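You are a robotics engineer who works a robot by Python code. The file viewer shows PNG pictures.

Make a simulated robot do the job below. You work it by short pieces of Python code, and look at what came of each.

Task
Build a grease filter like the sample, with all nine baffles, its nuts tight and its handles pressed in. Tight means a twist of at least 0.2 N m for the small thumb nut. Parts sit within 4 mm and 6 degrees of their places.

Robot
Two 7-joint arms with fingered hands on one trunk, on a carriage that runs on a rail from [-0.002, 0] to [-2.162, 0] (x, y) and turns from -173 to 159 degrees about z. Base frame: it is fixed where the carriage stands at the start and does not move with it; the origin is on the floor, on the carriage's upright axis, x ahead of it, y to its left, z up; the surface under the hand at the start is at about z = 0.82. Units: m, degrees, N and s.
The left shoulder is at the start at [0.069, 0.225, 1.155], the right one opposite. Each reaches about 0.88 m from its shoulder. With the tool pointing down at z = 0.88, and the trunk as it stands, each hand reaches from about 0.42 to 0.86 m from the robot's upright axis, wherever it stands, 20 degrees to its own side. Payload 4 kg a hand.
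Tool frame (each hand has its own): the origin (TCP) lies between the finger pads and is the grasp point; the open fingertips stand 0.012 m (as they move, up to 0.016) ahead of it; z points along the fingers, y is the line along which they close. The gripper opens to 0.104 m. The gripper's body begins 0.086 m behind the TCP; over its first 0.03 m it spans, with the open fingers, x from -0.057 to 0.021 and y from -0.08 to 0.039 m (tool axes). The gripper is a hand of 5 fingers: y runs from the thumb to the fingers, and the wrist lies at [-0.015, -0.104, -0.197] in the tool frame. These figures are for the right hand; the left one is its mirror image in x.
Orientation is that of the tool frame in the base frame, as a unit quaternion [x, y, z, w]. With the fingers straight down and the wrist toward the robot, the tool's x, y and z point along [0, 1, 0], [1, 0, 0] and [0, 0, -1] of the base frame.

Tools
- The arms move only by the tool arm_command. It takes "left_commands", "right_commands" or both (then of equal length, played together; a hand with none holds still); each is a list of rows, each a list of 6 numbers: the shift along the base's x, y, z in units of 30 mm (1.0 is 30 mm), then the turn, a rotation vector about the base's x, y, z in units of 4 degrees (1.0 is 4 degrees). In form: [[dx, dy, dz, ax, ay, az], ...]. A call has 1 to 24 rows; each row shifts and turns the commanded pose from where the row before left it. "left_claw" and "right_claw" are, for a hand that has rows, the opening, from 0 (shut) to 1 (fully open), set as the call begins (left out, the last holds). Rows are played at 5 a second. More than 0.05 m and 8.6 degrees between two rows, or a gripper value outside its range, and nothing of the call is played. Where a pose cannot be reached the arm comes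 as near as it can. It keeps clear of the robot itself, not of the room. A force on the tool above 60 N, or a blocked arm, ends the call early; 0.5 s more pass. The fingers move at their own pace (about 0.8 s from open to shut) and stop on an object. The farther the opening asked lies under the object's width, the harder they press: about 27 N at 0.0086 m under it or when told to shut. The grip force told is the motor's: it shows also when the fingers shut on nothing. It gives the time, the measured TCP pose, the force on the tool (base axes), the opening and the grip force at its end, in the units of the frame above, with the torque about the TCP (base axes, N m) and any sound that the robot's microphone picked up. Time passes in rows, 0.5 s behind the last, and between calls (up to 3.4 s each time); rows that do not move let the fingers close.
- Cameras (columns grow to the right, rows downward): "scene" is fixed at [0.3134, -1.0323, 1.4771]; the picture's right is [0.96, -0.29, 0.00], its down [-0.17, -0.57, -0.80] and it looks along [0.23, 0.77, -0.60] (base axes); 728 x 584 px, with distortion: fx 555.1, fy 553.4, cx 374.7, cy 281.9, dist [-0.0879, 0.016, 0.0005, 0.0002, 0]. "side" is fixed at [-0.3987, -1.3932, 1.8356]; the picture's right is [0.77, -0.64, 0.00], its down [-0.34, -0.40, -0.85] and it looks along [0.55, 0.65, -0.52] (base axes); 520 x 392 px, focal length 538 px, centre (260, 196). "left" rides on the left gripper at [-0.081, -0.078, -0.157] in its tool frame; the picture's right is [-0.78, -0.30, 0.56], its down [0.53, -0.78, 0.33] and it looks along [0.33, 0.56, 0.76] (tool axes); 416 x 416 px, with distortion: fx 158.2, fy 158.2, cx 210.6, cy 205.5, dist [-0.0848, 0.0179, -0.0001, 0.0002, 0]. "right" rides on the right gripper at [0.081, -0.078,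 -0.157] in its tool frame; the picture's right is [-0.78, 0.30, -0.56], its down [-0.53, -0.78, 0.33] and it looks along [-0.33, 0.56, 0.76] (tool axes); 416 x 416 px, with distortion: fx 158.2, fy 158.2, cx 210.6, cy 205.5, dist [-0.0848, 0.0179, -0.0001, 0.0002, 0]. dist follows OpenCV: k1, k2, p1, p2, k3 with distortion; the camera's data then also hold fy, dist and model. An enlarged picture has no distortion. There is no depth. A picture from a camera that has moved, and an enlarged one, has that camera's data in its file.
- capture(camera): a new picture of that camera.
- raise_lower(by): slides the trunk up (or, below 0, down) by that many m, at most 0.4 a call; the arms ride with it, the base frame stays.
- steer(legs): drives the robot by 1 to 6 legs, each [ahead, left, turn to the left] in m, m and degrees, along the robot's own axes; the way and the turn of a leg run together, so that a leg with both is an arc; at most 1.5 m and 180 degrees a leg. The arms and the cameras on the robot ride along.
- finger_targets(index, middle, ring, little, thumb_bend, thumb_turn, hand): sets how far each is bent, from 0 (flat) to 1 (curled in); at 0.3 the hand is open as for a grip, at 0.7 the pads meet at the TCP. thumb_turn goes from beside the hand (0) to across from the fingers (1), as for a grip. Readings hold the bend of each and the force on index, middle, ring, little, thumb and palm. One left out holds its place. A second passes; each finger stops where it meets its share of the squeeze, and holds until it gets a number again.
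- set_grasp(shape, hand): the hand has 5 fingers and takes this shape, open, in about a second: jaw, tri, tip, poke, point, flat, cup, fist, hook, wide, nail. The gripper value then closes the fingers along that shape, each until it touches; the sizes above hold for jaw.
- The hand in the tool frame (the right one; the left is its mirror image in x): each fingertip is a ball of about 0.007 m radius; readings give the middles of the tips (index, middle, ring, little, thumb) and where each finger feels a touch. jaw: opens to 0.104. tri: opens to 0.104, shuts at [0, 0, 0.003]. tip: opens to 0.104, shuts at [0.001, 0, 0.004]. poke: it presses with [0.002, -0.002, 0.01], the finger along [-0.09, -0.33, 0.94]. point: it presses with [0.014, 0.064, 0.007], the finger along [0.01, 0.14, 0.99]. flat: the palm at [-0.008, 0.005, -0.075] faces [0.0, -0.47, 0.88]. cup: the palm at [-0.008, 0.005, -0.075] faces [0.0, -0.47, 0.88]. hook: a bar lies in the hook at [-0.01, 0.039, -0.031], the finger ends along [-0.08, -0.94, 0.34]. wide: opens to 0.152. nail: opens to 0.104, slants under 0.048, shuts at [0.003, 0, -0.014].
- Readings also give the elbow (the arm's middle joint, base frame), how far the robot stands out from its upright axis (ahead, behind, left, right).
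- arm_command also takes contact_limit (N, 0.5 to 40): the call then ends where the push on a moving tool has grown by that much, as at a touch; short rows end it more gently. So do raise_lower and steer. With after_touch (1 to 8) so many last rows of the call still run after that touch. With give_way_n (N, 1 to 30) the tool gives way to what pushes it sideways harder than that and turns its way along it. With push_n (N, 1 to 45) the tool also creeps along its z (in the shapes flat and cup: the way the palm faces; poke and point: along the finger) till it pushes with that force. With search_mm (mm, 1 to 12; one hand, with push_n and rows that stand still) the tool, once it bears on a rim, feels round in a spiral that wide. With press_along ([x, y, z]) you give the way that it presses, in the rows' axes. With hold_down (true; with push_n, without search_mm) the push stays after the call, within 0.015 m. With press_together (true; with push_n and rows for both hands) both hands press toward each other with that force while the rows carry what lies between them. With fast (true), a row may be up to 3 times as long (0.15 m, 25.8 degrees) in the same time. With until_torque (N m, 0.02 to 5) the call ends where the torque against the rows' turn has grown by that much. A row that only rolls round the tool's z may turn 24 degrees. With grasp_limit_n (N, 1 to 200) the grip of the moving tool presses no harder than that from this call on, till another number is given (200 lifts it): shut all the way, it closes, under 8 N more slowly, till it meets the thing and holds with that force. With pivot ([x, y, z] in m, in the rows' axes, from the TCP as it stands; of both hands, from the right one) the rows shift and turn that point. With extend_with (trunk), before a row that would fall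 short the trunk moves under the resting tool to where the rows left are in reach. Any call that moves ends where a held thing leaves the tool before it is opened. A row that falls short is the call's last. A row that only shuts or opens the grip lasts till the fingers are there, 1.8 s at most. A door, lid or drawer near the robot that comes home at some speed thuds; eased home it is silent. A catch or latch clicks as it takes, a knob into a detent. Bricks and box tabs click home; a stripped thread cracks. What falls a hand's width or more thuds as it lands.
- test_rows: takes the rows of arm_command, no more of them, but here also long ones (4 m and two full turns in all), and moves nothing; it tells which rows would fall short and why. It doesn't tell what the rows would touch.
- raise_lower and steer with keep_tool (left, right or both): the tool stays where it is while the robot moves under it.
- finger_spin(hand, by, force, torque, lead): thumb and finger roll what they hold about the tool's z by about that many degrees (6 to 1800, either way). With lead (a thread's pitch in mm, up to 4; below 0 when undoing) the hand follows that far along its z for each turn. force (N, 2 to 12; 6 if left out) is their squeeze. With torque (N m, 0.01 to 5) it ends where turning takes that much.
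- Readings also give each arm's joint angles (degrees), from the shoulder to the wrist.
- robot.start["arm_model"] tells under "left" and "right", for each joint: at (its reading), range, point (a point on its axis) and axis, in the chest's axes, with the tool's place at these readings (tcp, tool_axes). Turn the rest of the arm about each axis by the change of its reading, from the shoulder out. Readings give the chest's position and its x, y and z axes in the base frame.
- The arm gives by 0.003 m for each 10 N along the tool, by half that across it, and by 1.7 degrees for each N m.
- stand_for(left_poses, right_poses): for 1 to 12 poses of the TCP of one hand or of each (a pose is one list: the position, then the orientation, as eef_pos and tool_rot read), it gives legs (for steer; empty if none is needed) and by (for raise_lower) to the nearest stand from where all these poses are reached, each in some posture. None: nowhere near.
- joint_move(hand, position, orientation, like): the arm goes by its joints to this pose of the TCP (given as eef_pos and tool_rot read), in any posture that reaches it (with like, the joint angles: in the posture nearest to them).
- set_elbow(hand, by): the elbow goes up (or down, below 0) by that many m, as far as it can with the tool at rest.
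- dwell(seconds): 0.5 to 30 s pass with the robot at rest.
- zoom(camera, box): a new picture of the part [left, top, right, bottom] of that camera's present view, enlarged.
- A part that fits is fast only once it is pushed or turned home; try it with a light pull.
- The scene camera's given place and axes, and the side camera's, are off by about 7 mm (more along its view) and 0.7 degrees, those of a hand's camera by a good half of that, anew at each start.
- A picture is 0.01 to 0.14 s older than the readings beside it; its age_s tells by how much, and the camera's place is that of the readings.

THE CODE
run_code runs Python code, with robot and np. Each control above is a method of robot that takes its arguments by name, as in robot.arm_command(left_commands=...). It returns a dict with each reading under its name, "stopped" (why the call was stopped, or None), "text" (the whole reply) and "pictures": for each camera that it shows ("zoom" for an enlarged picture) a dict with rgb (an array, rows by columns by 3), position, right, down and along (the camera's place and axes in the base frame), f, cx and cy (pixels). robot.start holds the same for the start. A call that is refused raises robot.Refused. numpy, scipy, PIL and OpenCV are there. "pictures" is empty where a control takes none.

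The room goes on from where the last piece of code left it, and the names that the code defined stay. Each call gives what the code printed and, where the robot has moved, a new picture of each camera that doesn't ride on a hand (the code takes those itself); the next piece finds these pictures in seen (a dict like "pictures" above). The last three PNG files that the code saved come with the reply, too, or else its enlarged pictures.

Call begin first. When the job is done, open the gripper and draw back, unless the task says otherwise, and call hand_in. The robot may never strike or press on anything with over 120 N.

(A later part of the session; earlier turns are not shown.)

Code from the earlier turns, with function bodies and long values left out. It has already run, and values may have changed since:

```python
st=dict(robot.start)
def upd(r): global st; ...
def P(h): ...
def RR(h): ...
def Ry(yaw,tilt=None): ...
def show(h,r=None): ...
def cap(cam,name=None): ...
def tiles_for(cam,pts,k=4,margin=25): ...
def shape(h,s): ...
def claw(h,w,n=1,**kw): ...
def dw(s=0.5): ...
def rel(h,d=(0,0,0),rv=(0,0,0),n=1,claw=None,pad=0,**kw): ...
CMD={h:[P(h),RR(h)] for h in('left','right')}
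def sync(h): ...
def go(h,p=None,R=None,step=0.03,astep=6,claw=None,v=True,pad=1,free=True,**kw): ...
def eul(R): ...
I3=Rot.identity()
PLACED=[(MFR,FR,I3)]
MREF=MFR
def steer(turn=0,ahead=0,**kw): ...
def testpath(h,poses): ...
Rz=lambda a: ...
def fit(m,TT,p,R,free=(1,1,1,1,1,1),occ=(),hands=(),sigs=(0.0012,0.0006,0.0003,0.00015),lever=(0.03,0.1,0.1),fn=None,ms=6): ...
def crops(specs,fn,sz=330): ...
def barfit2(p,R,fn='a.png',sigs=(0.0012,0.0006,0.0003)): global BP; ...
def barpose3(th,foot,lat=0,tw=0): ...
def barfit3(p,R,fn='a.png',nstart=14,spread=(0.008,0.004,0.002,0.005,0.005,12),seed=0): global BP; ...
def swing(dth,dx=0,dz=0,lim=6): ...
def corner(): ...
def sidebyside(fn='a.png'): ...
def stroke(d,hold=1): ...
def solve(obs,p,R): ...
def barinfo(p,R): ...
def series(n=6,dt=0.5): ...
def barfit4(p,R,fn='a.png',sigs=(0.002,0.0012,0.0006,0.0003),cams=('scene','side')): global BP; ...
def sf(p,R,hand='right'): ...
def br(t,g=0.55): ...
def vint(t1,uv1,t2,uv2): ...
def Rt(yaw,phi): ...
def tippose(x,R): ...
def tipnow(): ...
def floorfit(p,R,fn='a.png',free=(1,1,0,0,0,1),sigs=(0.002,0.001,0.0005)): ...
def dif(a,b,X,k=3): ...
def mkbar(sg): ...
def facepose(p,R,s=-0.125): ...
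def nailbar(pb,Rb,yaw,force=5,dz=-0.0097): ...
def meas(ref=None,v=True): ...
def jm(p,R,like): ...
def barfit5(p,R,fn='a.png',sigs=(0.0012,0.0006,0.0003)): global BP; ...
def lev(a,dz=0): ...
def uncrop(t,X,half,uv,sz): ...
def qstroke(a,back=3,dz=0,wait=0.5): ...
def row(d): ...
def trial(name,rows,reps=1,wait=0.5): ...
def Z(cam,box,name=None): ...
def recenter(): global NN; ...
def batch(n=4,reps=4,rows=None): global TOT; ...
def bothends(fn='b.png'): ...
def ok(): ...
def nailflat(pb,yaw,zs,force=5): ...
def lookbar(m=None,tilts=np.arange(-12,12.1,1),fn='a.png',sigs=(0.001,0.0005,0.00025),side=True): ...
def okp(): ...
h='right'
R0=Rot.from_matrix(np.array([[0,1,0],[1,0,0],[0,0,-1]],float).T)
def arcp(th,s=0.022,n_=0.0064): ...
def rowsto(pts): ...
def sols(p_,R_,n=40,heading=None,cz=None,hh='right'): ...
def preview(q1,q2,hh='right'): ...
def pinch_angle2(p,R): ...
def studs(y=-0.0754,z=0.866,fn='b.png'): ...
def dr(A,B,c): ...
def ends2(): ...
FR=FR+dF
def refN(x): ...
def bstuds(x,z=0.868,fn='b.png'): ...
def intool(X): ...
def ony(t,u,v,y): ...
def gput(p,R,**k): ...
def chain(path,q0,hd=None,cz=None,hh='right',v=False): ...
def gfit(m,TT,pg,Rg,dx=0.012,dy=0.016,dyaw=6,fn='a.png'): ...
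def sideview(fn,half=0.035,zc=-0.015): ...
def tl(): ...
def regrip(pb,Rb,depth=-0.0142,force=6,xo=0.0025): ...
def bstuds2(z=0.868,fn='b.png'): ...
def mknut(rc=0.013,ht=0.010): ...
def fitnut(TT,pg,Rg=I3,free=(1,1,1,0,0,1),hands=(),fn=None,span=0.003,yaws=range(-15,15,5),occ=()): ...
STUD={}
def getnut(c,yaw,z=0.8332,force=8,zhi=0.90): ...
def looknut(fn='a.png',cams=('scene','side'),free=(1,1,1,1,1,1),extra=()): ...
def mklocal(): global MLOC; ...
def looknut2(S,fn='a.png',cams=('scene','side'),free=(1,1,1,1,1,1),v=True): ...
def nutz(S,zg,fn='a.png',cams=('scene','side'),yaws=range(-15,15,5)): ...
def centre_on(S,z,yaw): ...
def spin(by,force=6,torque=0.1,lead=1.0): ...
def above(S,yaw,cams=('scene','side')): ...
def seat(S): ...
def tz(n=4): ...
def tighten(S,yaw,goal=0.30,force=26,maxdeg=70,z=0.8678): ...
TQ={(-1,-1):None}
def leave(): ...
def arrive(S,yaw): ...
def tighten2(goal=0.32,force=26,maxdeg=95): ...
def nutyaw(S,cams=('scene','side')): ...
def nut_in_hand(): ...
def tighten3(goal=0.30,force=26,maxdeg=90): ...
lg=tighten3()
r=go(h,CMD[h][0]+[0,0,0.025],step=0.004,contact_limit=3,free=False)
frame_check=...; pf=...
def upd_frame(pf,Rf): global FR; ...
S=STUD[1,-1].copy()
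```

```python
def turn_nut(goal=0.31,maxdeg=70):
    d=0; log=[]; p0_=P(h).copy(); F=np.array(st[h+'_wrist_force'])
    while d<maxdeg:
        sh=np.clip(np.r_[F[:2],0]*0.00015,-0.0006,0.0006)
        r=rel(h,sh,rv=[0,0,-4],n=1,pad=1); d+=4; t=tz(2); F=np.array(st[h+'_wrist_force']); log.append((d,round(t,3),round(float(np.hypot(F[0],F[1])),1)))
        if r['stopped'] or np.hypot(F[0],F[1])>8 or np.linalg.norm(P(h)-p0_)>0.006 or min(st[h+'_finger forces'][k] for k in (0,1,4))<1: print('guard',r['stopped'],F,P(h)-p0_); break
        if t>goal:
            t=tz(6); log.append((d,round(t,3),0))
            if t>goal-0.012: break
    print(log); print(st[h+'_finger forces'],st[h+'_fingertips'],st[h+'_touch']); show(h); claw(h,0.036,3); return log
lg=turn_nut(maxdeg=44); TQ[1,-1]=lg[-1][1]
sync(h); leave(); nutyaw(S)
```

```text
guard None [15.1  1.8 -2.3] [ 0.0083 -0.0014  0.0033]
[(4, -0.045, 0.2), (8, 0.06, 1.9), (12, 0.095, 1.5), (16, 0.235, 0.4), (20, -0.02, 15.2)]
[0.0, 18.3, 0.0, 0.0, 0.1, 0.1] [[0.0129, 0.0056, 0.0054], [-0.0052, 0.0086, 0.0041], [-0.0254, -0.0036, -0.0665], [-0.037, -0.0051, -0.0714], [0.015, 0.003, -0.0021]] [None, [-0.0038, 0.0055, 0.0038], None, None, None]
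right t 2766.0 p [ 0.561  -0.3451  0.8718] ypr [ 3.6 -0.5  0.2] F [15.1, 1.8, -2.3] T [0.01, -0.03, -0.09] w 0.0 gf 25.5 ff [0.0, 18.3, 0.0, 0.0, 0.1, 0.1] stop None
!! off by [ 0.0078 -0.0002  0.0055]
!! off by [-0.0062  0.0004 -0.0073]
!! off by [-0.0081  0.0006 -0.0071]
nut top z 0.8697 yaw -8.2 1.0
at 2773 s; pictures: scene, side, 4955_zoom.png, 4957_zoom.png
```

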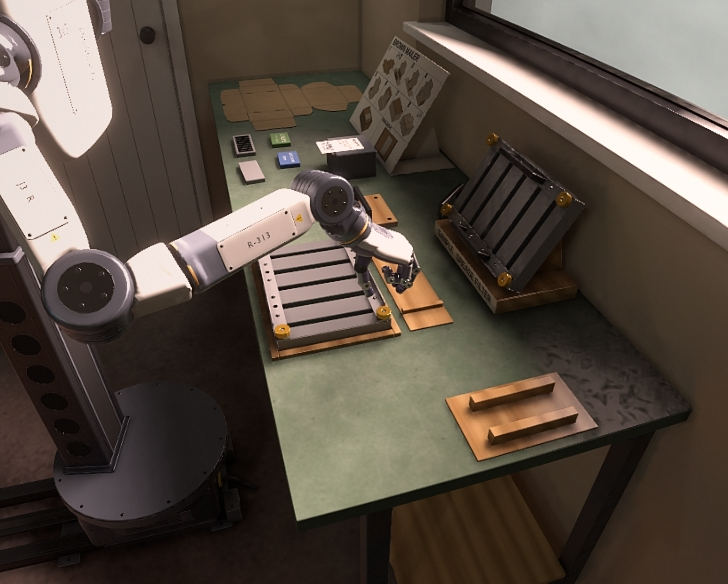

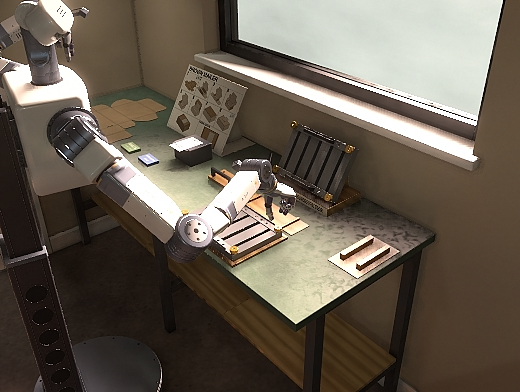

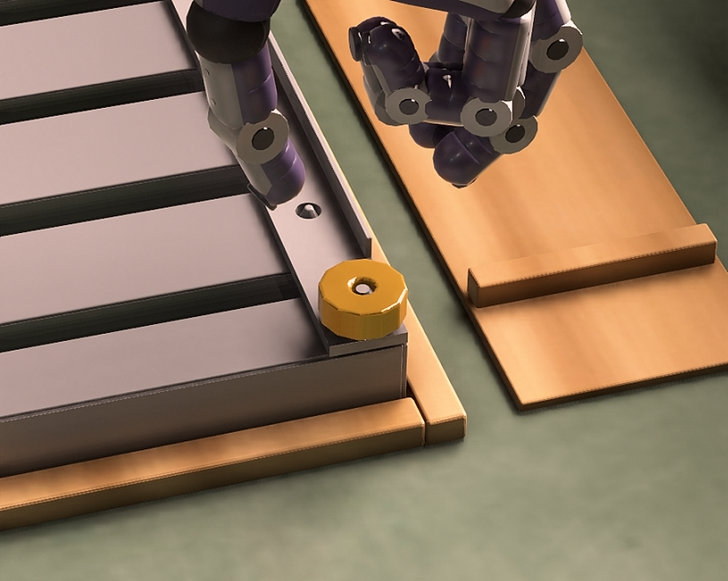

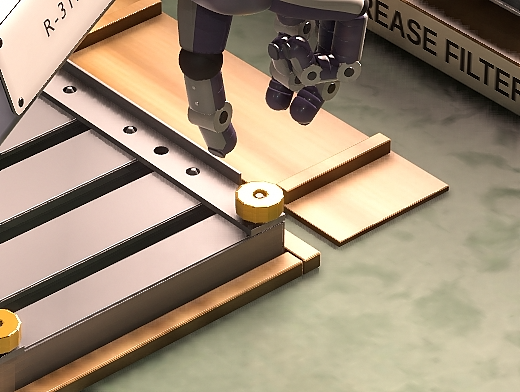

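```python
sync(h); go(h,[0.56,-0.25,0.96],Ry(20),v=False); sync(h); shape(h,'tip'); claw(h,0.036,3)
steer(14,keep_tool='right'); 
r=upd(robot.set_elbow(hand=h,by=0.08)); sync(h); show(h); print(st[h+'_joint angles'],st[h+'_elbow'])
pf,Rf=frame_check(); 
def tighten4(goal=0.265,force=27,maxdeg=70):
    t0=tz(4); claw(h,0.0,5,grasp_limit_n=force); tl(); print('t0',round(t0,3),'after grip',round(tz(2),3),st[h+'_wrist_force'])
    d=0; log=[]; p0_=P(h).copy(); F=np.array(st[h+'_wrist_force']); x0=st[h+'_touch'][4][0]
    while d<maxdeg:
        sh=np.clip(np.r_[F[:2],0]*0.0001,-0.0004,0.0004); stp=4 if not log or log[-1][1]<0.2 else 3
        r=rel(h,sh,rv=[0,0,-stp],n=1,pad=1); d+=stp; t=tz(3); F=np.array(st[h+'_wrist_force']); tt=st[h+'_touch'][4]
        log.append((d,round(t,3),round(float(np.hypot(F[0],F[1])),1),None if tt is None else round(tt[0]*1e3,1)))
        if r['stopped'] or np.hypot(F[0],F[1])>7 or np.linalg.norm(P(h)-p0_)>0.005 or tt is None or abs(tt[0])>0.0035: print('guard',r['stopped'],F,P(h)-p0_); break
        if len(log)>1 and (log[-1][1]+log[-2][1])/2>goal: break
    print(log); tl(); show(h); c0=[CMD[h][0].copy(),CMD[h][1]]; claw(h,0.034,3); return log
def do_nut(k,yaw0):
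    S=STUD[k].copy(); S[2]=0.868; y_=nutyaw(S,('scene',)); yw=y_+30*round((yaw0-y_)/30)
    if not arrive(S,yw): return
    e_=nut_in_hand(); d_=RR(h).apply([e_[0]-0.0002,e_[1]+0.0008,0])*0.6; d_[2]=0.6*(0.868-P(h)[2]); rel(h,d_,n=1,pad=2); e_=nut_in_hand()
    lg=tighten4(); leave(); return y_,lg
```

```text
[0.0016, 0.0011, 2.2] None
[]
right t 2780.4 p [ 0.5577 -0.255   0.9597] ypr [19.7 -0.2  0.1] F [0.4, -0.3, 0.9] T [-0.01, 0.0, 0.05] w 0.0376 gf 0.0 ff [0.1, 0.0, 0.1, 0.0, 0.0, 0.0] stop None
[54.0, 64.3, -68.7, 108.7, 53.0, -50.9, 32.8] [0.2256, -0.5134, 1.1972]
frame [-0.79  0.2   0.  ] [ 0.    0.   -0.15] 0.94
at 2780 s; pictures: scene, side, a.png
```

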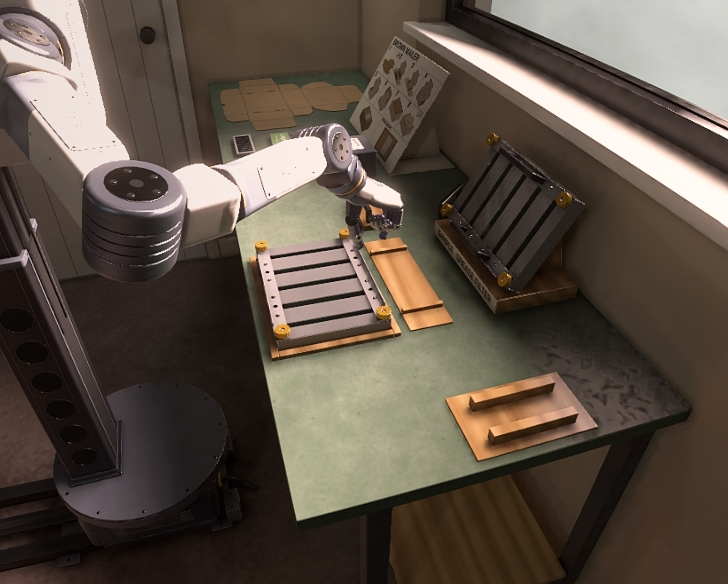

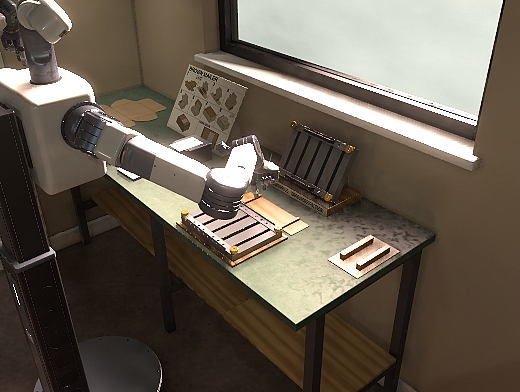

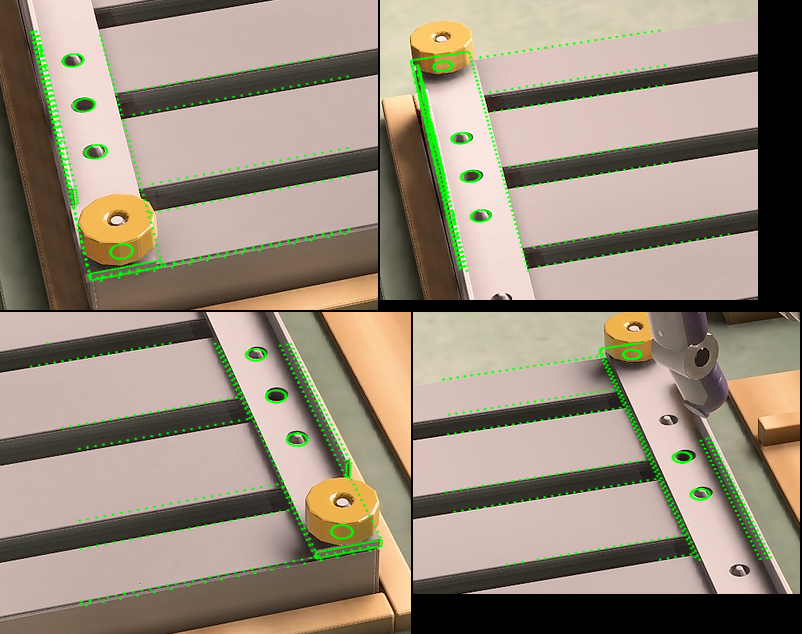

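```python
for k in STUD: STUD[k]=pf+Rf.apply([k[0]*0.088,k[1]*0.135,0.0186])
go(h,[0.55,-0.05,0.97],Ry(20),v=False)
res=do_nut((1,1),40); nutyaw(np.array(STUD[1,1]),('scene',))
```

```text
nut top z 0.8688 yaw -0.7 0.76
[54.6, 39.8, -74.5, 103.8, 39.6, -58.3, 40.1] [0.3121, -0.4165, 1.1359] [140.0, -190.0]
[[ 0.0013  0.0006 -0.0004]
 [ 0.0009  0.0002  0.0007]]
right t 2789.1 p [ 0.5526 -0.0763  0.8683] ypr [29.5  0.3  0. ] F [-0.7, -0.7, -0.6] T [0.01, -0.01, 0.0] w 0.0376 gf 0.0 ff [0.1, 0.0, 0.0, 0.0, 0.0, 0.0] stop None
nut in hand [-0.0004  0.0006 -0.0012] rel yaw -9.6 0.9
nut in hand [-0.0005  0.0006 -0.0012] rel yaw -9.3 0.9
!! off by [-0.0043  0.0045 -0.0001]
   w 0.0197 gf 26.8 ff [26.3, 0.1, 0.0, 0.0, 22.0, 0.1] [-0.0002, 0.0159, 0.0024] [0.0007, -0.0144, 0.002] touch [-0.0014, 0.0137, 0.0032] [0.0, -0.0096, 0.0013] None
t0 0.007 after grip 0.18 [-2.5, 8.5, -0.2]
!! off by [-0.0038  0.0047  0.0004]
guard None [-3.5  8.   0.6] [0.0001 0.0006 0.0005]
[(4, 0.197, 8.7, -0.3)]
   w 0.0194 gf 27.3 ff [27.3, 0.0, 0.0, 0.1, 23.3, 0.1] [-0.0002, 0.0159, 0.0024] [0.0002, -0.0143, 0.0023] touch [-0.0009, 0.0121, 0.0029] [-0.0003, -0.0102, 0.0022] None
right t 2797.5 p [ 0.5504 -0.0708  0.8679] ypr [26.1  0.4  0.1] F [-3.5, 8.0, 0.6] T [0.02, -0.02, 0.21] w 0.0194 gf 27.3 ff [27.3, 0.0, 0.0, 0.1, 23.3, 0.1] stop None
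nut top z 0.8688 yaw -0.7 0.77
at 2803 s; pictures: scene, side, a.png
```

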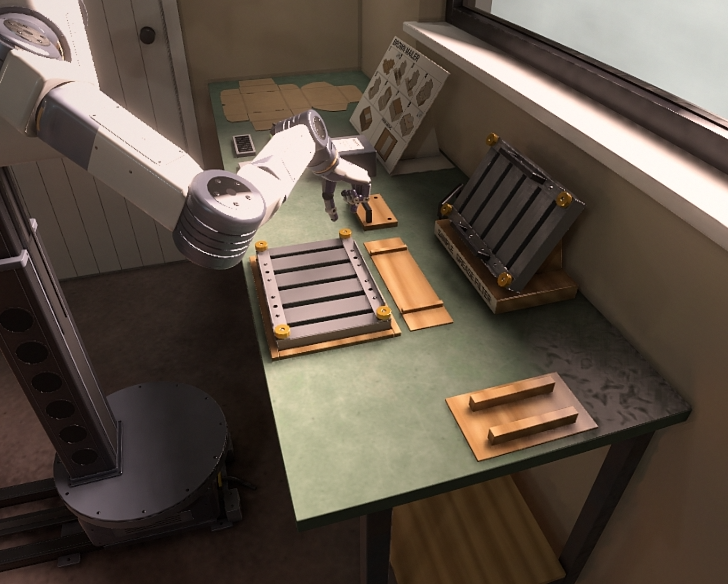

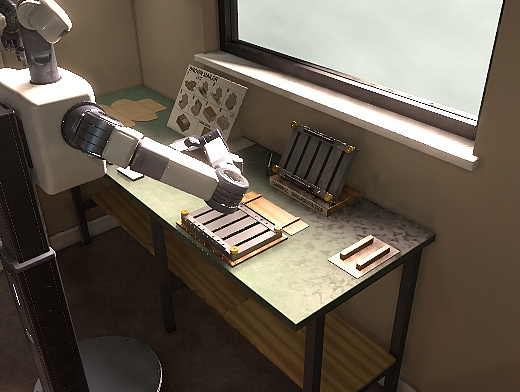

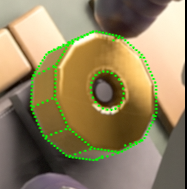

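```python
def nut_in_hand2():
    pg=P(h)+RR(h).apply([0,-0.001,-0.0015]); TT=tiles_for(h,[pg],k=6)
    yw=eul(RR(h)*R0.inv())[2]; pg[2]=0.8695
    p2,R2,q=fitnut(TT,pg,Rz(yw),free=(1,1,0,0,0,1),span=0.003,fn='a.png',yaws=range(-15,15,3)); ry=(eul(R2)[2]-yw+15)%30-15; print('nut in hand',intool(p2),'rel yaw',round(ry,1),'abs',round((yw+ry+15)%30-15,1),round(q,2)); return intool(p2),ry
def do_nut(k,yaw0):
    S=STUD[k].copy(); S[2]=0.868
    if not arrive(S,yaw0): return
    for it in range(3):
        e_,ry=nut_in_hand2()
        if abs(ry)<2 and abs(e_[0]-0.0002)<0.0008 and abs(e_[1]+0.0008)<0.0012 and abs(P(h)[2]-0.868)<0.0013: break
        d_=RR(h).apply([e_[0]-0.0002,e_[1]+0.0008,0])*0.6; d_[2]=0.6*(0.868-P(h)[2]); rel(h,d_,[0,0,ry],n=2,pad=2)
    lg=tighten4(); nut_in_hand2(); leave(); return lg
sync(h); res=do_nut((1,1),50)
```

```text
[59.1, 41.6, -78.3, 99.2, 58.6, -48.0, 11.6] [0.3181, -0.4277, 1.1541] [160.0, -170.0]
[[ 0.0015  0.     -0.0003]
 [ 0.0004 -0.0013  0.0002]]
right t 2809.5 p [ 0.5533 -0.0739  0.8675] ypr [49.8 -0.2 -0.3] F [0.2, 0.3, 0.5] T [0.02, -0.02, 0.0] w 0.0356 gf 0.1 ff [0.0, 0.0, 0.0, 0.1, 0.0, 0.1] stop None
nut in hand [-0.0027 -0.0005 -0.002 ] rel yaw 0.7 abs -9.5 0.89
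nut in hand [-0.0009 -0.002  -0.0013] rel yaw -0.3 abs -10.0 0.91
nut in hand [ 0.0008 -0.0009 -0.003 ] rel yaw -0.2 abs -10.0 0.88
   w 0.0167 gf 26.3 ff [26.7, 0.0, 0.0, 0.0, 27.0, 0.1] [0.0012, 0.0149, 0.0035] [0.0002, -0.0172, 0.0033] touch [0.0003, 0.0124, 0.0037] [0.0004, -0.0129, 0.0039] None
t0 0.005 after grip 0.025 [-0.3, -1.2, 0.0]
[(4, 0.097, 0.7, -0.1), (8, 0.137, 2.5, 0.2), (12, 0.183, 1.3, 0.0), (16, 0.227, 2.5, 2.4), (19, 0.2, 2.8, 2.4), (22, 0.217, 1.1, 0.6), (25, 0.25, 0.6, 1.3), (28, 0.233, 1.6, 2.2), (31, 0.247, 1.6, 2.2), (34, 0.237, 0.9, 2.7), (37, 0.25, 0.9, 1.4), (40, 0.293, 1.3, 2.2)]
   w 0.0163 gf 26.7 ff [28.1, 0.0, 0.0, 0.0, 28.3, 0.0] [0.0004, 0.0147, 0.0046] [0.0009, -0.0177, 0.0028] touch [0.0002, 0.0121, 0.0039] [0.0022, -0.013, 0.0034] None
right t 2842.0 p [ 0.5546 -0.077   0.8684] ypr [10.6 -0.2 -0.1] F [-0.5, 1.2, -0.8] T [-0.01, -0.03, 0.31] w 0.0163 gf 26.7 ff [28.1, 0.0, 0.0, 0.0, 28.3, 0.0] stop None
nut in hand [ 0.0011 -0.0004 -0.0011] rel yaw 8.1 abs -11.8 0.89
at 2847 s; pictures: scene, side, a.png
```

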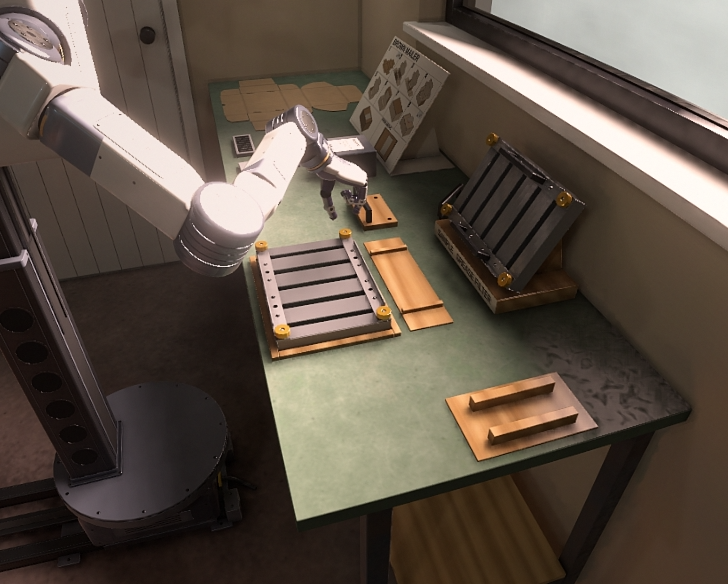

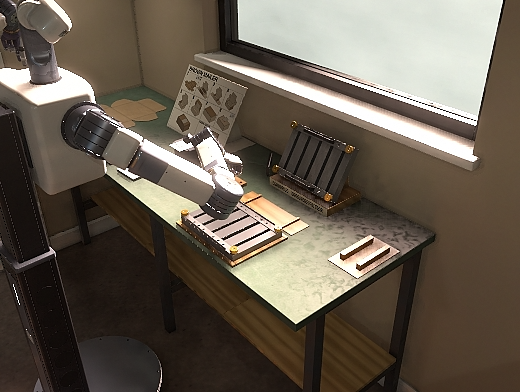

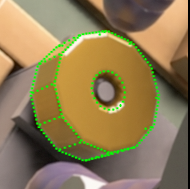

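```python
go(h,[0.46,-0.08,0.93],Ry(25),v=False)
testpath(h,[([0.378,-0.075,0.918],Ry(25)),([0.378,-0.075,0.868],Ry(25)),([0.378,-0.075,0.868],Ry(-35))])
res=do_nut((-1,1),25)
```

```text
every row is in reach
[37.8, 46.4, -75.6, 135.7, 15.5, -77.5, 61.3] [0.2388, -0.4457, 1.0948] [40.0, -250.0]
[[ 0.0012 -0.0002 -0.0007]
 [ 0.     -0.0023 -0.0004]]
right t 2854.8 p [ 0.3778 -0.0743  0.8676] ypr [24.9 -0.2  0. ] F [0.0, -0.2, 0.0] T [0.03, 0.0, -0.04] w 0.0356 gf 0.1 ff [0.1, 0.0, 0.0, 0.0, 0.1, 0.1] stop None
nut in hand [-0.0004  0.0005 -0.0019] rel yaw 0.2 abs -4.9 0.82
nut in hand [ 0.0004 -0.0007 -0.0006] rel yaw 0.4 abs -4.6 0.85
   w 0.0202 gf 26.7 ff [23.8, 0.0, 0.1, 0.0, 25.1, 0.0] [0.0005, 0.0155, 0.0029] [-0.0007, -0.0173, 0.0024] touch [0.0, 0.0133, 0.0032] [0.0005, -0.0133, 0.0019] None
t0 -0.015 after grip 0.105 [-2.5, 0.2, 0.2]
guard stopped in row 2 (right hand): the held thing left the tool; the commanded pose is now the measured one [ 8.5  3.6 -1.8] [0.0086 0.0048 0.    ]
[(4, 0.07, 2.4, 0.4), (8, 0.087, 4.6, -0.7), (12, 0.143, 3.8, 0.0), (16, 0.167, 5.3, 0.4), (20, 0.213, 4.3, 1.3), (23, 0.193, 3.5, 1.4), (27, 0.19, 6.3, 0.1), (31, 0.003, 9.2, None)]
   w 0.0023 gf 27.1 ff [21.9, 0.1, 0.0, 0.0, 0.0, 0.0] [0.0023, 0.0013, 0.0018] [0.012, 0.0105, -0.0044] touch [0.0042, 0.0032, -0.0003] None None
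right t 2878.5 p [ 0.3882 -0.0695  0.8686] ypr [-6.3 -0.5  0.3] F [8.5, 3.6, -1.8] T [0.0, -0.06, 0.01] w 0.0023 gf 27.1 ff [21.9, 0.1, 0.0, 0.0, 0.0, 0.0] stop None
nut in hand [ 0.0016 -0.0032 -0.0002] rel yaw 11.8 abs 5.5 0.4
at 2885 s; pictures: scene, side, a.png
```

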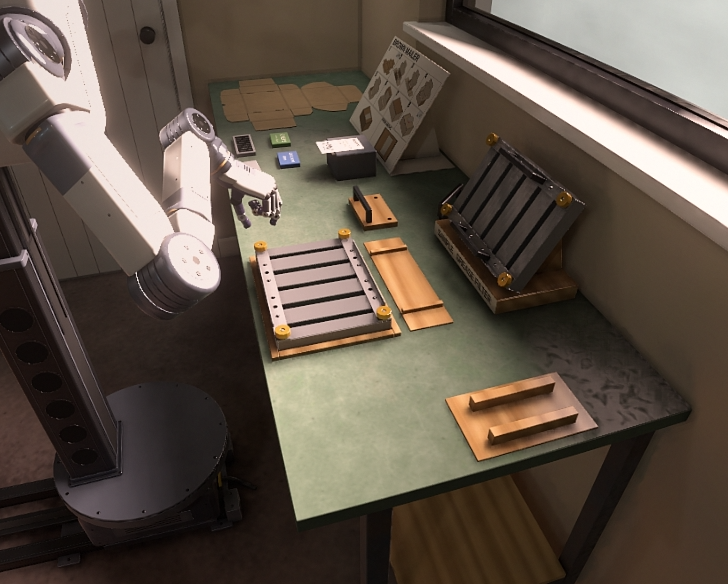

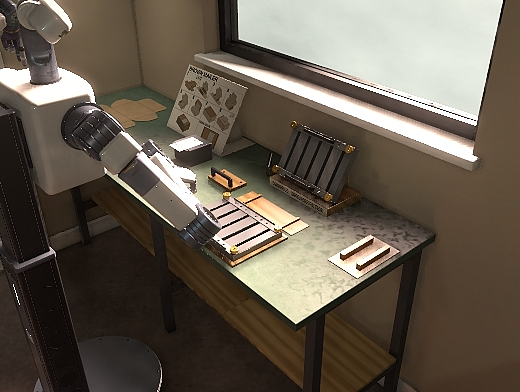

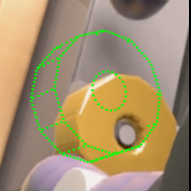

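```python
def meanF(n=3):
    T=[];F=[]
    for i in range(n): dw(0.5); T.append(st[h+'_wrist_torque'][2]); F.append(st[h+'_wrist_force'])
    return float(np.mean(T)),np.mean(F,0)
def tighten4(goal=0.265,force=27,maxdeg=60):
    t0=tz(3); claw(h,0.0,5,grasp_limit_n=force); tl(); t,F=meanF(2); print('t0',round(t0,3),'after grip',round(t,3),F)
    d=0; log=[]; p0_=P(h).copy()
    while d<maxdeg:
        Ft=RR(h).apply([1.0,0,0]); e=np.r_[(F-Ft)[:2],0]; sh=np.clip(e*0.00022,-0.001,0.001)
        stp=0 if np.linalg.norm(e)>3 else (4 if not log or log[-1][1]<0.2 else 3)
        r=rel(h,sh,rv=[0,0,-stp],n=1,pad=1); d+=max(stp,1); t,F=meanF(2); tt=st[h+'_touch'][4]; Fl=RR(h).inv().apply(F)
        log.append((d,round(t,3),round(float(Fl[0]),1),round(float(Fl[1]),1),None if tt is None else round(tt[0]*1e3,1)))
        if r['stopped'] or np.hypot(F[0],F[1])>8 or np.linalg.norm(P(h)-p0_)>0.005 or tt is None or abs(tt[0])>0.0035: print('guard',r['stopped'],F,P(h)-p0_); break
        if len(log)>2 and np.mean([l[1] for l in log[-3:]])>goal-0.005: break
    print(log); tl(); show(h); claw(h,0.034,3); return log
sync(h); go(h,[0.385,-0.075,0.925],Ry(10),v=False); sync(h); go(h,[0.378,-0.075,0.92],Ry(20))
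res=do_nut((-1,1),10)
```

```text
right t 2886.9 p [ 0.3773 -0.0749  0.9194] ypr [20.2  0.3 -0.2] F [-0.8, 0.3, -0.2] T [0.04, -0.02, -0.01] w 0.0372 gf 0.1 ff [0.1, 0.0, 0.0, 0.0, 0.1, 0.1] stop None
[31.7, 40.0, -71.1, 135.1, 8.7, -90.8, 70.1] [0.2351, -0.4173, 1.0601] [30.0, -270.0]
[[-0.0005  0.0013 -0.0009]
 [-0.0007 -0.0003 -0.    ]]
right t 2892.8 p [ 0.3798 -0.0756  0.8686] ypr [10.   0.4  0. ] F [0.0, -0.9, 0.8] T [0.0, 0.01, 0.0] w 0.0372 gf 0.0 ff [0.0, 0.1, 0.0, 0.0, 0.0, 0.0] stop None
nut in hand [ 0.0016 -0.004  -0.0009] rel yaw 8.0 abs -12.0 0.82
nut in hand [ 0.0026 -0.0024 -0.0025] rel yaw -0.3 abs -12.2 0.85
nut in hand [ 0.0001 -0.0003 -0.0014] rel yaw -0.0 abs -12.1 0.86
   w 0.0194 gf 18.8 ff [13.8, 0.0, 0.0, 0.0, 12.8, 0.1] [0.0, 0.0178, 0.0035] [0.0007, -0.0161, 0.0025] touch [-0.0008, 0.0124, 0.003] [-0.0011, -0.012, 0.0024] None
t0 -0.003 after grip -0.01 [-0.75  3.95  0.2 ]
guard stopped in row 2 (right hand): the held thing left the tool; the commanded pose is now the measured one [ 8.35  6.05 -1.6 ] [0.0086 0.005  0.003 ]
[(1, -0.025, 3.4, -0.0, -1.0), (5, -0.025, 3.4, 0.8, -1.2), (9, 0.055, 4.3, -0.7, -1.1), (10, 0.065, 3.5, 0.5, -1.2), (14, 0.105, 4.3, 0.7, 0.1), (15, 0.035, 5.2, 8.9, None)]
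   w 0.0048 gf 27.0 ff [26.6, 0.0, 0.0, 0.1, 0.0, 0.1] [0.0009, 0.0065, 0.0036] [0.0098, 0.0071, -0.004] touch [0.003, 0.0062, 0.0009] None None
right t 2910.1 p [ 0.3835 -0.0684  0.8699] ypr [ 5.7 -0.2  0.6] F [8.9, 6.0, -1.0] T [0.02, -0.03, 0.03] w 0.0048 gf 27.0 ff [26.6, 0.0, 0.0, 0.1, 0.0, 0.1] stop None
nut in hand [ 0.0002 -0.004  -0.0004] rel yaw -9.8 abs -4.2 0.48
at 2916 s; pictures: scene, side, a.png
```

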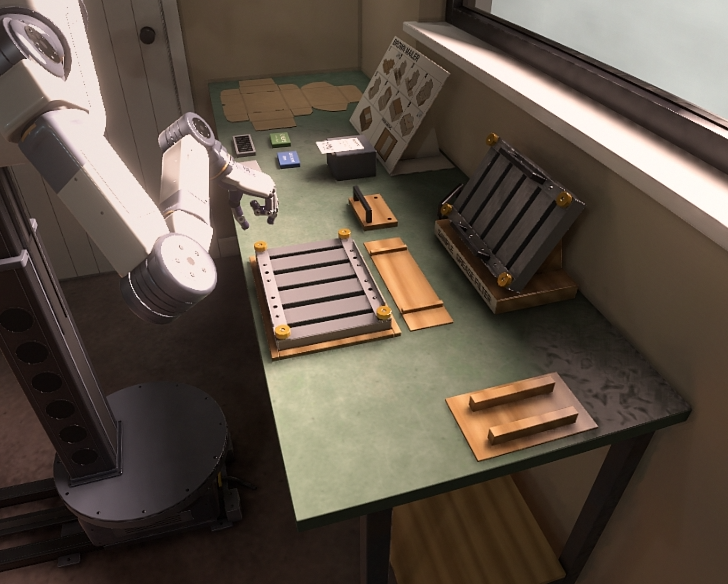

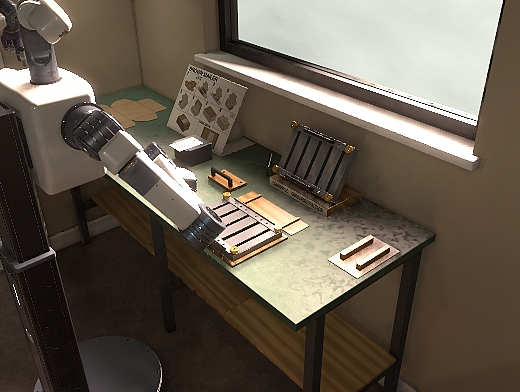

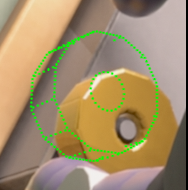

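```python
def centre_nut(k,yaw0):
    S=STUD[k].copy(); S[2]=0.868
    if not arrive(S,yaw0): return False
    for it in range(4):
        e_,ry=nut_in_hand2()
        if abs(ry)<2 and abs(e_[0]-0.0002)<0.0008 and abs(e_[1]+0.0008)<0.0012 and abs(P(h)[2]-0.868)<0.0013: break
        d_=RR(h).apply([e_[0]-0.0002,e_[1]+0.0008,0])*0.6; d_[2]=0.6*(0.868-P(h)[2]); rel(h,d_,[0,0,ry],n=2,pad=2)
    return True
sync(h); go(h,[0.42,-0.03,0.95],Ry(10),v=False); sync(h)
X=STUD[-1,1].copy(); X[2]=0.869; TT=tiles_for('scene',[X],k=6)+tiles_for(h,[X],k=6)
p_,R_,q=fitnut(TT,X,free=(1,1,0,0,0,1),span=0.003,yaws=range(-15,15,3)); print(np.round((p_-X)*1e3,1),eul(R_),q); STUD[-1,1][:2]=p_[:2]
go(h,[0.378,-0.075,0.92],Ry(18),v=False)
if centre_nut((-1,1),18):
    crops([('scene',X+[0,0,-0.004],0.03),(h,X+[0,0,-0.004],0.03)],'b.png',sz=450)
    r=spin(60,force=12,torque=0.25,lead=1.0); tl(); nut_in_hand2()
```

```text
[-0.4 -1.   0. ] [  0.     0.   -11.11] 0.8492791455420762
[32.4, 43.4, -70.6, 135.8, 12.2, -83.6, 63.6] [0.2304, -0.438, 1.0722] [70.0, -260.0]
[[ 0.0001  0.0015 -0.0019]
 [ 0.0002  0.0003  0.0003]]
right t 2924.4 p [ 0.3785 -0.0776  0.8675] ypr [18.1  0.   0.2] F [-0.6, 0.2, -0.5] T [0.01, 0.0, -0.02] w 0.0363 gf 0.0 ff [0.0, 0.1, 0.1, 0.0, 0.0, 0.0] stop None
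nut in hand [ 0.0028 -0.0014 -0.002 ] rel yaw 0.4 abs -11.5 0.89
nut in hand [-0.0008 -0.0016 -0.0004] rel yaw -0.6 abs -12.0 0.86
nut in hand [ 0.0007 -0.0018 -0.002 ] rel yaw 0.7 abs -11.1 0.84
right t 2944.9 p [ 0.3775 -0.0766  0.8676] ypr [19.  -0.4 -0. ] F [0.4, 0.4, -0.5] T [-0.02, 0.01, 0.03] w 0.0414 gf 0.1 ff [0.1, 0.0, 0.0, 0.0, 0.0, 0.0] stop the twist at the wrist rose to the torque asked for
['time: 2944.9', 'fingers rolled: 32.0', 'strokes: 2', 'stopped: the twist at the wrist rose to the torque asked for']
   w 0.0414 gf 0.1 ff [0.1, 0.0, 0.0, 0.0, 0.0, 0.0] [-0.0005, 0.0276, 0.0038] [0.0005, -0.0286, 0.0033] touch None [-0.0016, -0.0199, 0.0025] the twist at the wrist rose to the torque asked for
nut in hand [ 0.0024  0.0008 -0.0019] rel yaw 10.1 abs -0.9 0.88
at 2945 s; pictures: scene, side, b.png, a.png
```

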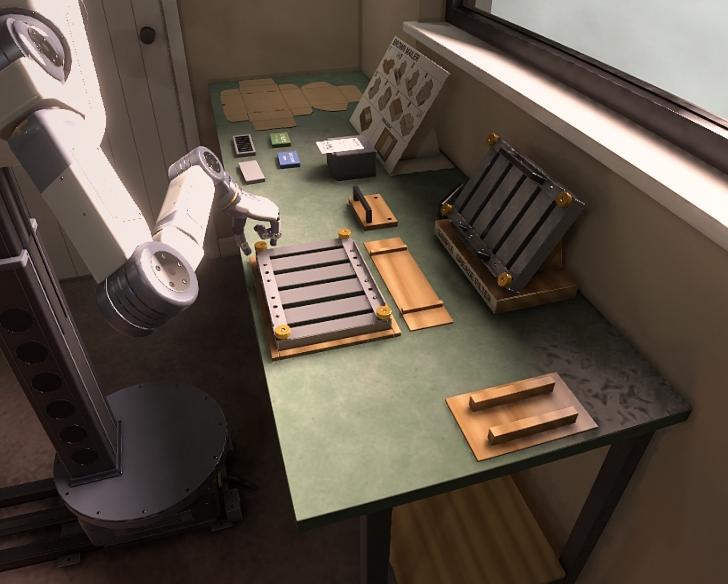

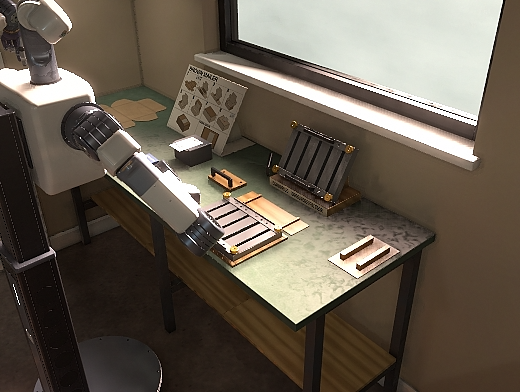

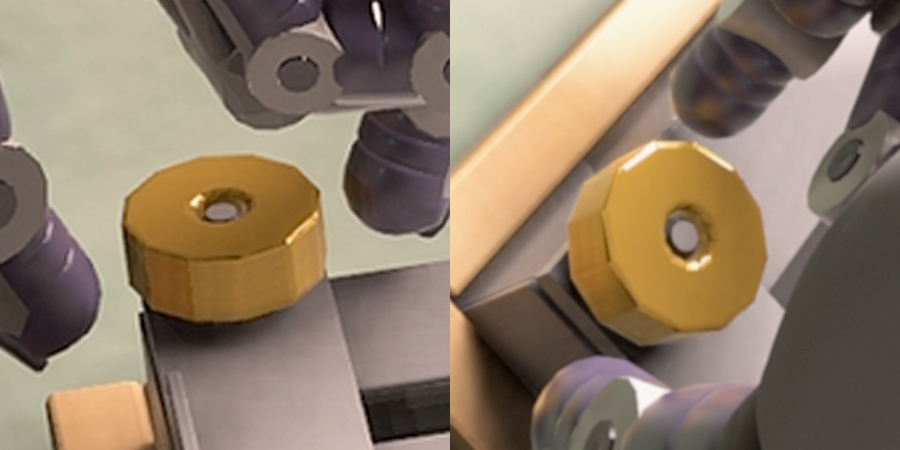

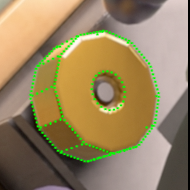

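```python
claw(h,0.036,2)
for it in range(4):
    e_,ry=nut_in_hand2()
    if abs(ry)<2 and abs(e_[0]-0.0002)<0.0008 and abs(e_[1]+0.0008)<0.0012 and abs(P(h)[2]-0.868)<0.0013: break
    d_=RR(h).apply([e_[0]-0.0002,e_[1]+0.0008,0])*0.6; d_[2]=0.6*(0.868-P(h)[2]); rel(h,d_,[0,0,ry],n=3,pad=2)
r=spin(60,force=12,torque=0.29,lead=1.0); tl(); nut_in_hand2()
```

```text
nut in hand [ 0.0022  0.0008 -0.0018] rel yaw 10.4 abs -0.9 0.87
nut in hand [ 0.0001  0.0003 -0.0028] rel yaw -1.3 abs -1.7 0.84
right t 2958.9 p [ 0.3772 -0.0752  0.8667] ypr [29.6 -0.3  0.6] F [-0.5, -0.5, 0.8] T [0.03, 0.03, -0.02] w 0.0263 gf 0.1 ff [0.1, 0.1, 0.1, 0.0, 0.1, 0.0] stop None
['time: 2958.9', 'fingers rolled: 59.0', 'strokes: 4']
   w 0.0263 gf 0.1 ff [0.1, 0.1, 0.1, 0.0, 0.1, 0.0] [0.0049, 0.0198, 0.003] [-0.0051, -0.0219, 0.0028] touch None [-0.0016, -0.0199, 0.0025] None
nut in hand [-0.0002 -0.0003 -0.0028] rel yaw -2.0 abs -2.3 0.84
at 2959 s; pictures: scene, side, a.png
```

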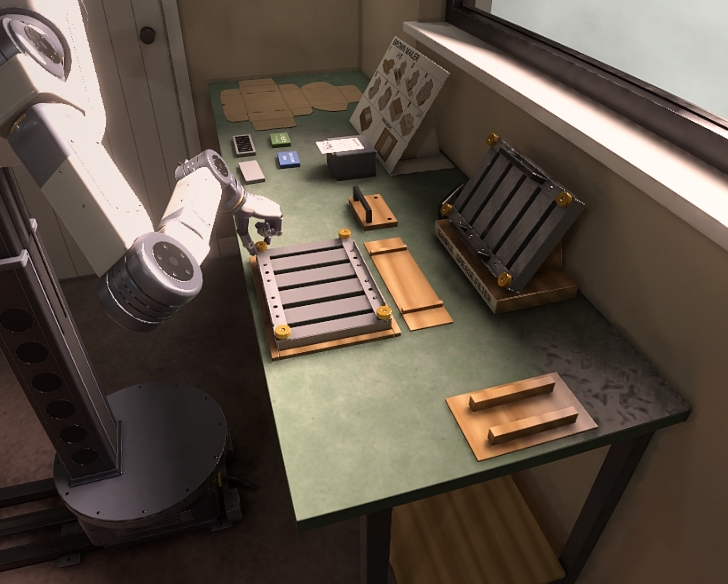

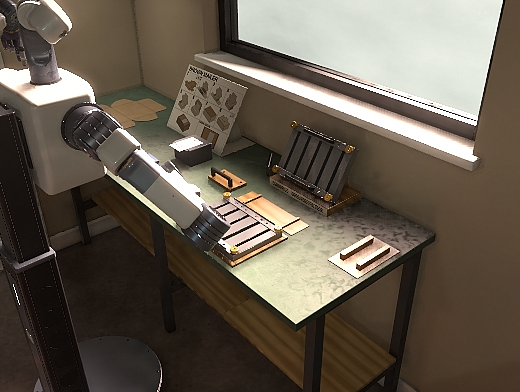

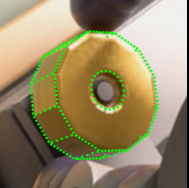

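```python
def recentre():
    for it in range(4):
        e_,ry=nut_in_hand2()
        if abs(ry)<2 and abs(e_[0]-0.0002)<0.0007 and abs(e_[1]+0.0008)<0.0012 and abs(P(h)[2]-0.868)<0.0013: break
        d_=RR(h).apply([e_[0]-0.0002,e_[1]+0.0008,0])*0.6; d_[2]=0.6*(0.868-P(h)[2]); rel(h,d_,[0,0,ry],n=3,pad=2)
def quick(goal=0.28,maxdeg=36):
    claw(h,0.0,4,grasp_limit_n=27); F=RR(h).inv().apply(st[h+'_wrist_force']); tl(); print('F tool',np.round(F,1),'Tz',st[h+'_wrist_torque'][2]); log=[]
    if abs(F[0])<2.5 and st[h+'_finger_force']>24:
        d=0
        while d<maxdeg:
            stp=12 if d==0 else 5
            r=rel(h,rv=[0,0,-stp],n=2 if d==0 else 1); d+=stp; F=RR(h).inv().apply(st[h+'_wrist_force']); t=st[h+'_wrist_torque'][2]; tt=st[h+'_touch'][4]
            log.append((d,t,round(float(F[0]),1),round(float(F[1]),1),None if tt is None else round(tt[0]*1e3,1)))
            if r['stopped'] or np.hypot(F[0],F[1])>5 or tt is None or abs(tt[0])>0.0035: print('guard'); break
            if len(log)>1 and (log[-1][1]+log[-2][1])/2>goal: break
    print(log); claw(h,0.035,3); return log
claw(h,0.036,2); recentre(); lg=quick(); nut_in_hand2()
```

```text
nut in hand [-0.0004 -0.0002 -0.0028] rel yaw -1.6 abs -2.0 0.87
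   w 0.0179 gf 26.6 ff [23.9, 0.0, 0.0, 0.0, 23.2, 0.0] [0.0023, 0.015, 0.0037] [0.0008, -0.0173, 0.0019] touch [0.0009, 0.0123, 0.0032] [-0.0009, -0.0118, 0.002] None
F tool [4.1 0.  0.2] Tz 0.02
[]
nut in hand [-0.0004 -0.0008 -0.0026] rel yaw -1.3 abs -1.7 0.87
at 2968 s; pictures: scene, side, a.png
```

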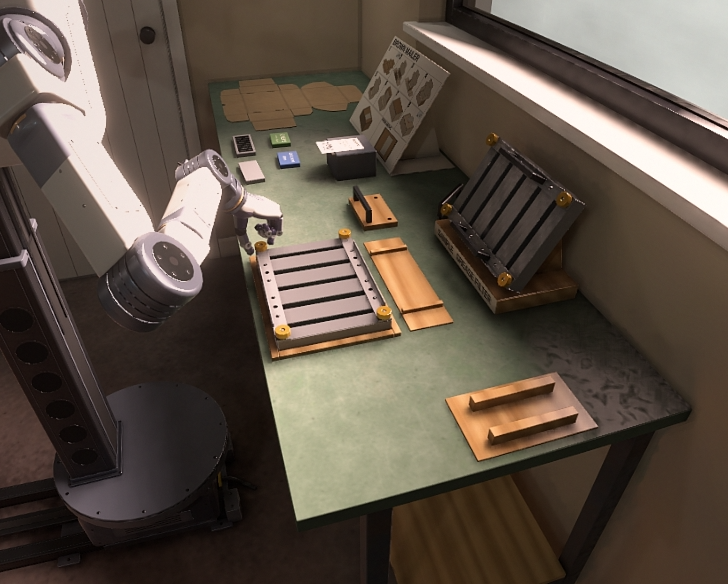

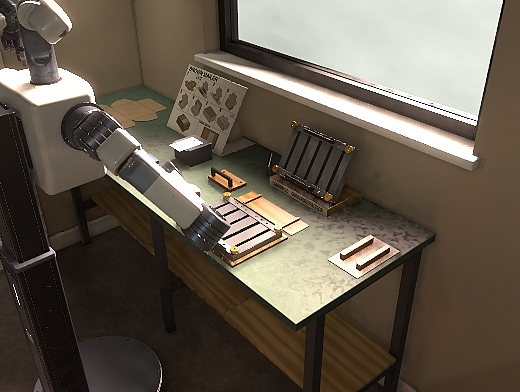

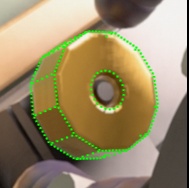

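```python
rel(h,RR(h).apply([-0.0017,0,0])+[0,0,0.0005],[0,0,-1.3],n=2,pad=2); nut_in_hand2(); lg=quick(); nut_in_hand2()
```

```text
nut in hand [ 0.0009 -0.0005 -0.0017] rel yaw -0.1 abs -1.8 0.86
   w 0.0175 gf 27.1 ff [25.2, 0.1, 0.0, 0.0, 25.5, 0.1] [0.0005, 0.0158, 0.0038] [0.0018, -0.0183, 0.0033] touch [0.001, 0.0124, 0.0033] [0.001, -0.0132, 0.0033] None
F tool [-1.4 -0.4  0.2] Tz -0.11
[(12, -0.01, 0.3, -0.1, -2.7), (17, 0.05, 1.2, -1.5, -2.6), (22, 0.13, 1.4, 0.1, -3.2), (27, 0.24, 0.3, -0.5, -3.3), (32, 0.35, 1.0, 1.6, -3.5)]
nut in hand [-0.0008 -0.0012 -0.0015] rel yaw 1.7 abs -2.2 0.86
at 2975 s; pictures: scene, side, a.png
```

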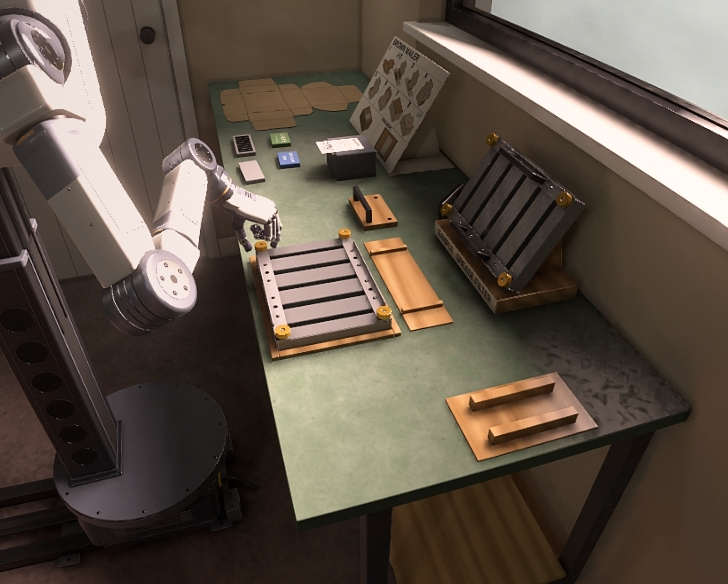

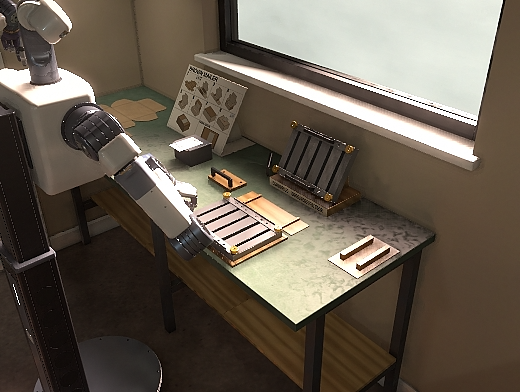

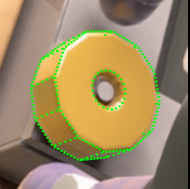

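```python
leave(); sync(h); go(h,[0.50,-0.12,0.98],Ry(0),v=False)
go(h,[0.52,-0.35,1.0],Ry(0),v=False); steer(14,keep_tool='right')
go(h,[0.56,-0.25,1.0],Ry(0)); print(st[h+'_joint angles'],st[h+'_elbow'])
H1=np.array([0.63,0.055,0.865]); H2=np.array([0.84,0.025,0.845])
go(h,[0.60,-0.06,0.99],Ry(0)); print(st[h+'_joint angles'],st[h+'_elbow'])
crops([('scene',H1,0.075),('side',H1,0.075),(h,H1,0.075)],'a.png',sz=520)
crops([('scene',H2,0.075),('side',H2,0.075),(h,H2,0.075)],'b.png',sz=520)
cap(h,'c.png')
```

```text
[0.0017, 0.001, 16.0] None
[]
right t 2985.8 p [ 0.5597 -0.2509  0.9999] ypr [ 0.  0. -0.] F [0.1, -0.1, -0.7] T [0.01, 0.03, 0.01] w 0.036 gf 0.0 ff [0.0, 0.0, 0.0, 0.0, 0.0, 0.1] stop None
[21.4, 83.2, -35.1, 124.0, 43.8, -63.1, 64.4] [0.2519, -0.514, 1.2445]
right t 2987.8 p [ 0.5992 -0.0585  0.9888] ypr [ 0.  0. -0.] F [-1.2, 0.4, -0.4] T [-0.01, 0.06, 0.02] w 0.036 gf 0.1 ff [0.0, 0.1, 0.1, 0.0, 0.1, 0.1] stop None
[41.9, 42.2, -46.9, 112.7, 26.1, -91.6, 62.7] [0.3634, -0.3537, 1.0984]
at 2988 s; pictures: scene, side, a.png, b.png, c.png
```

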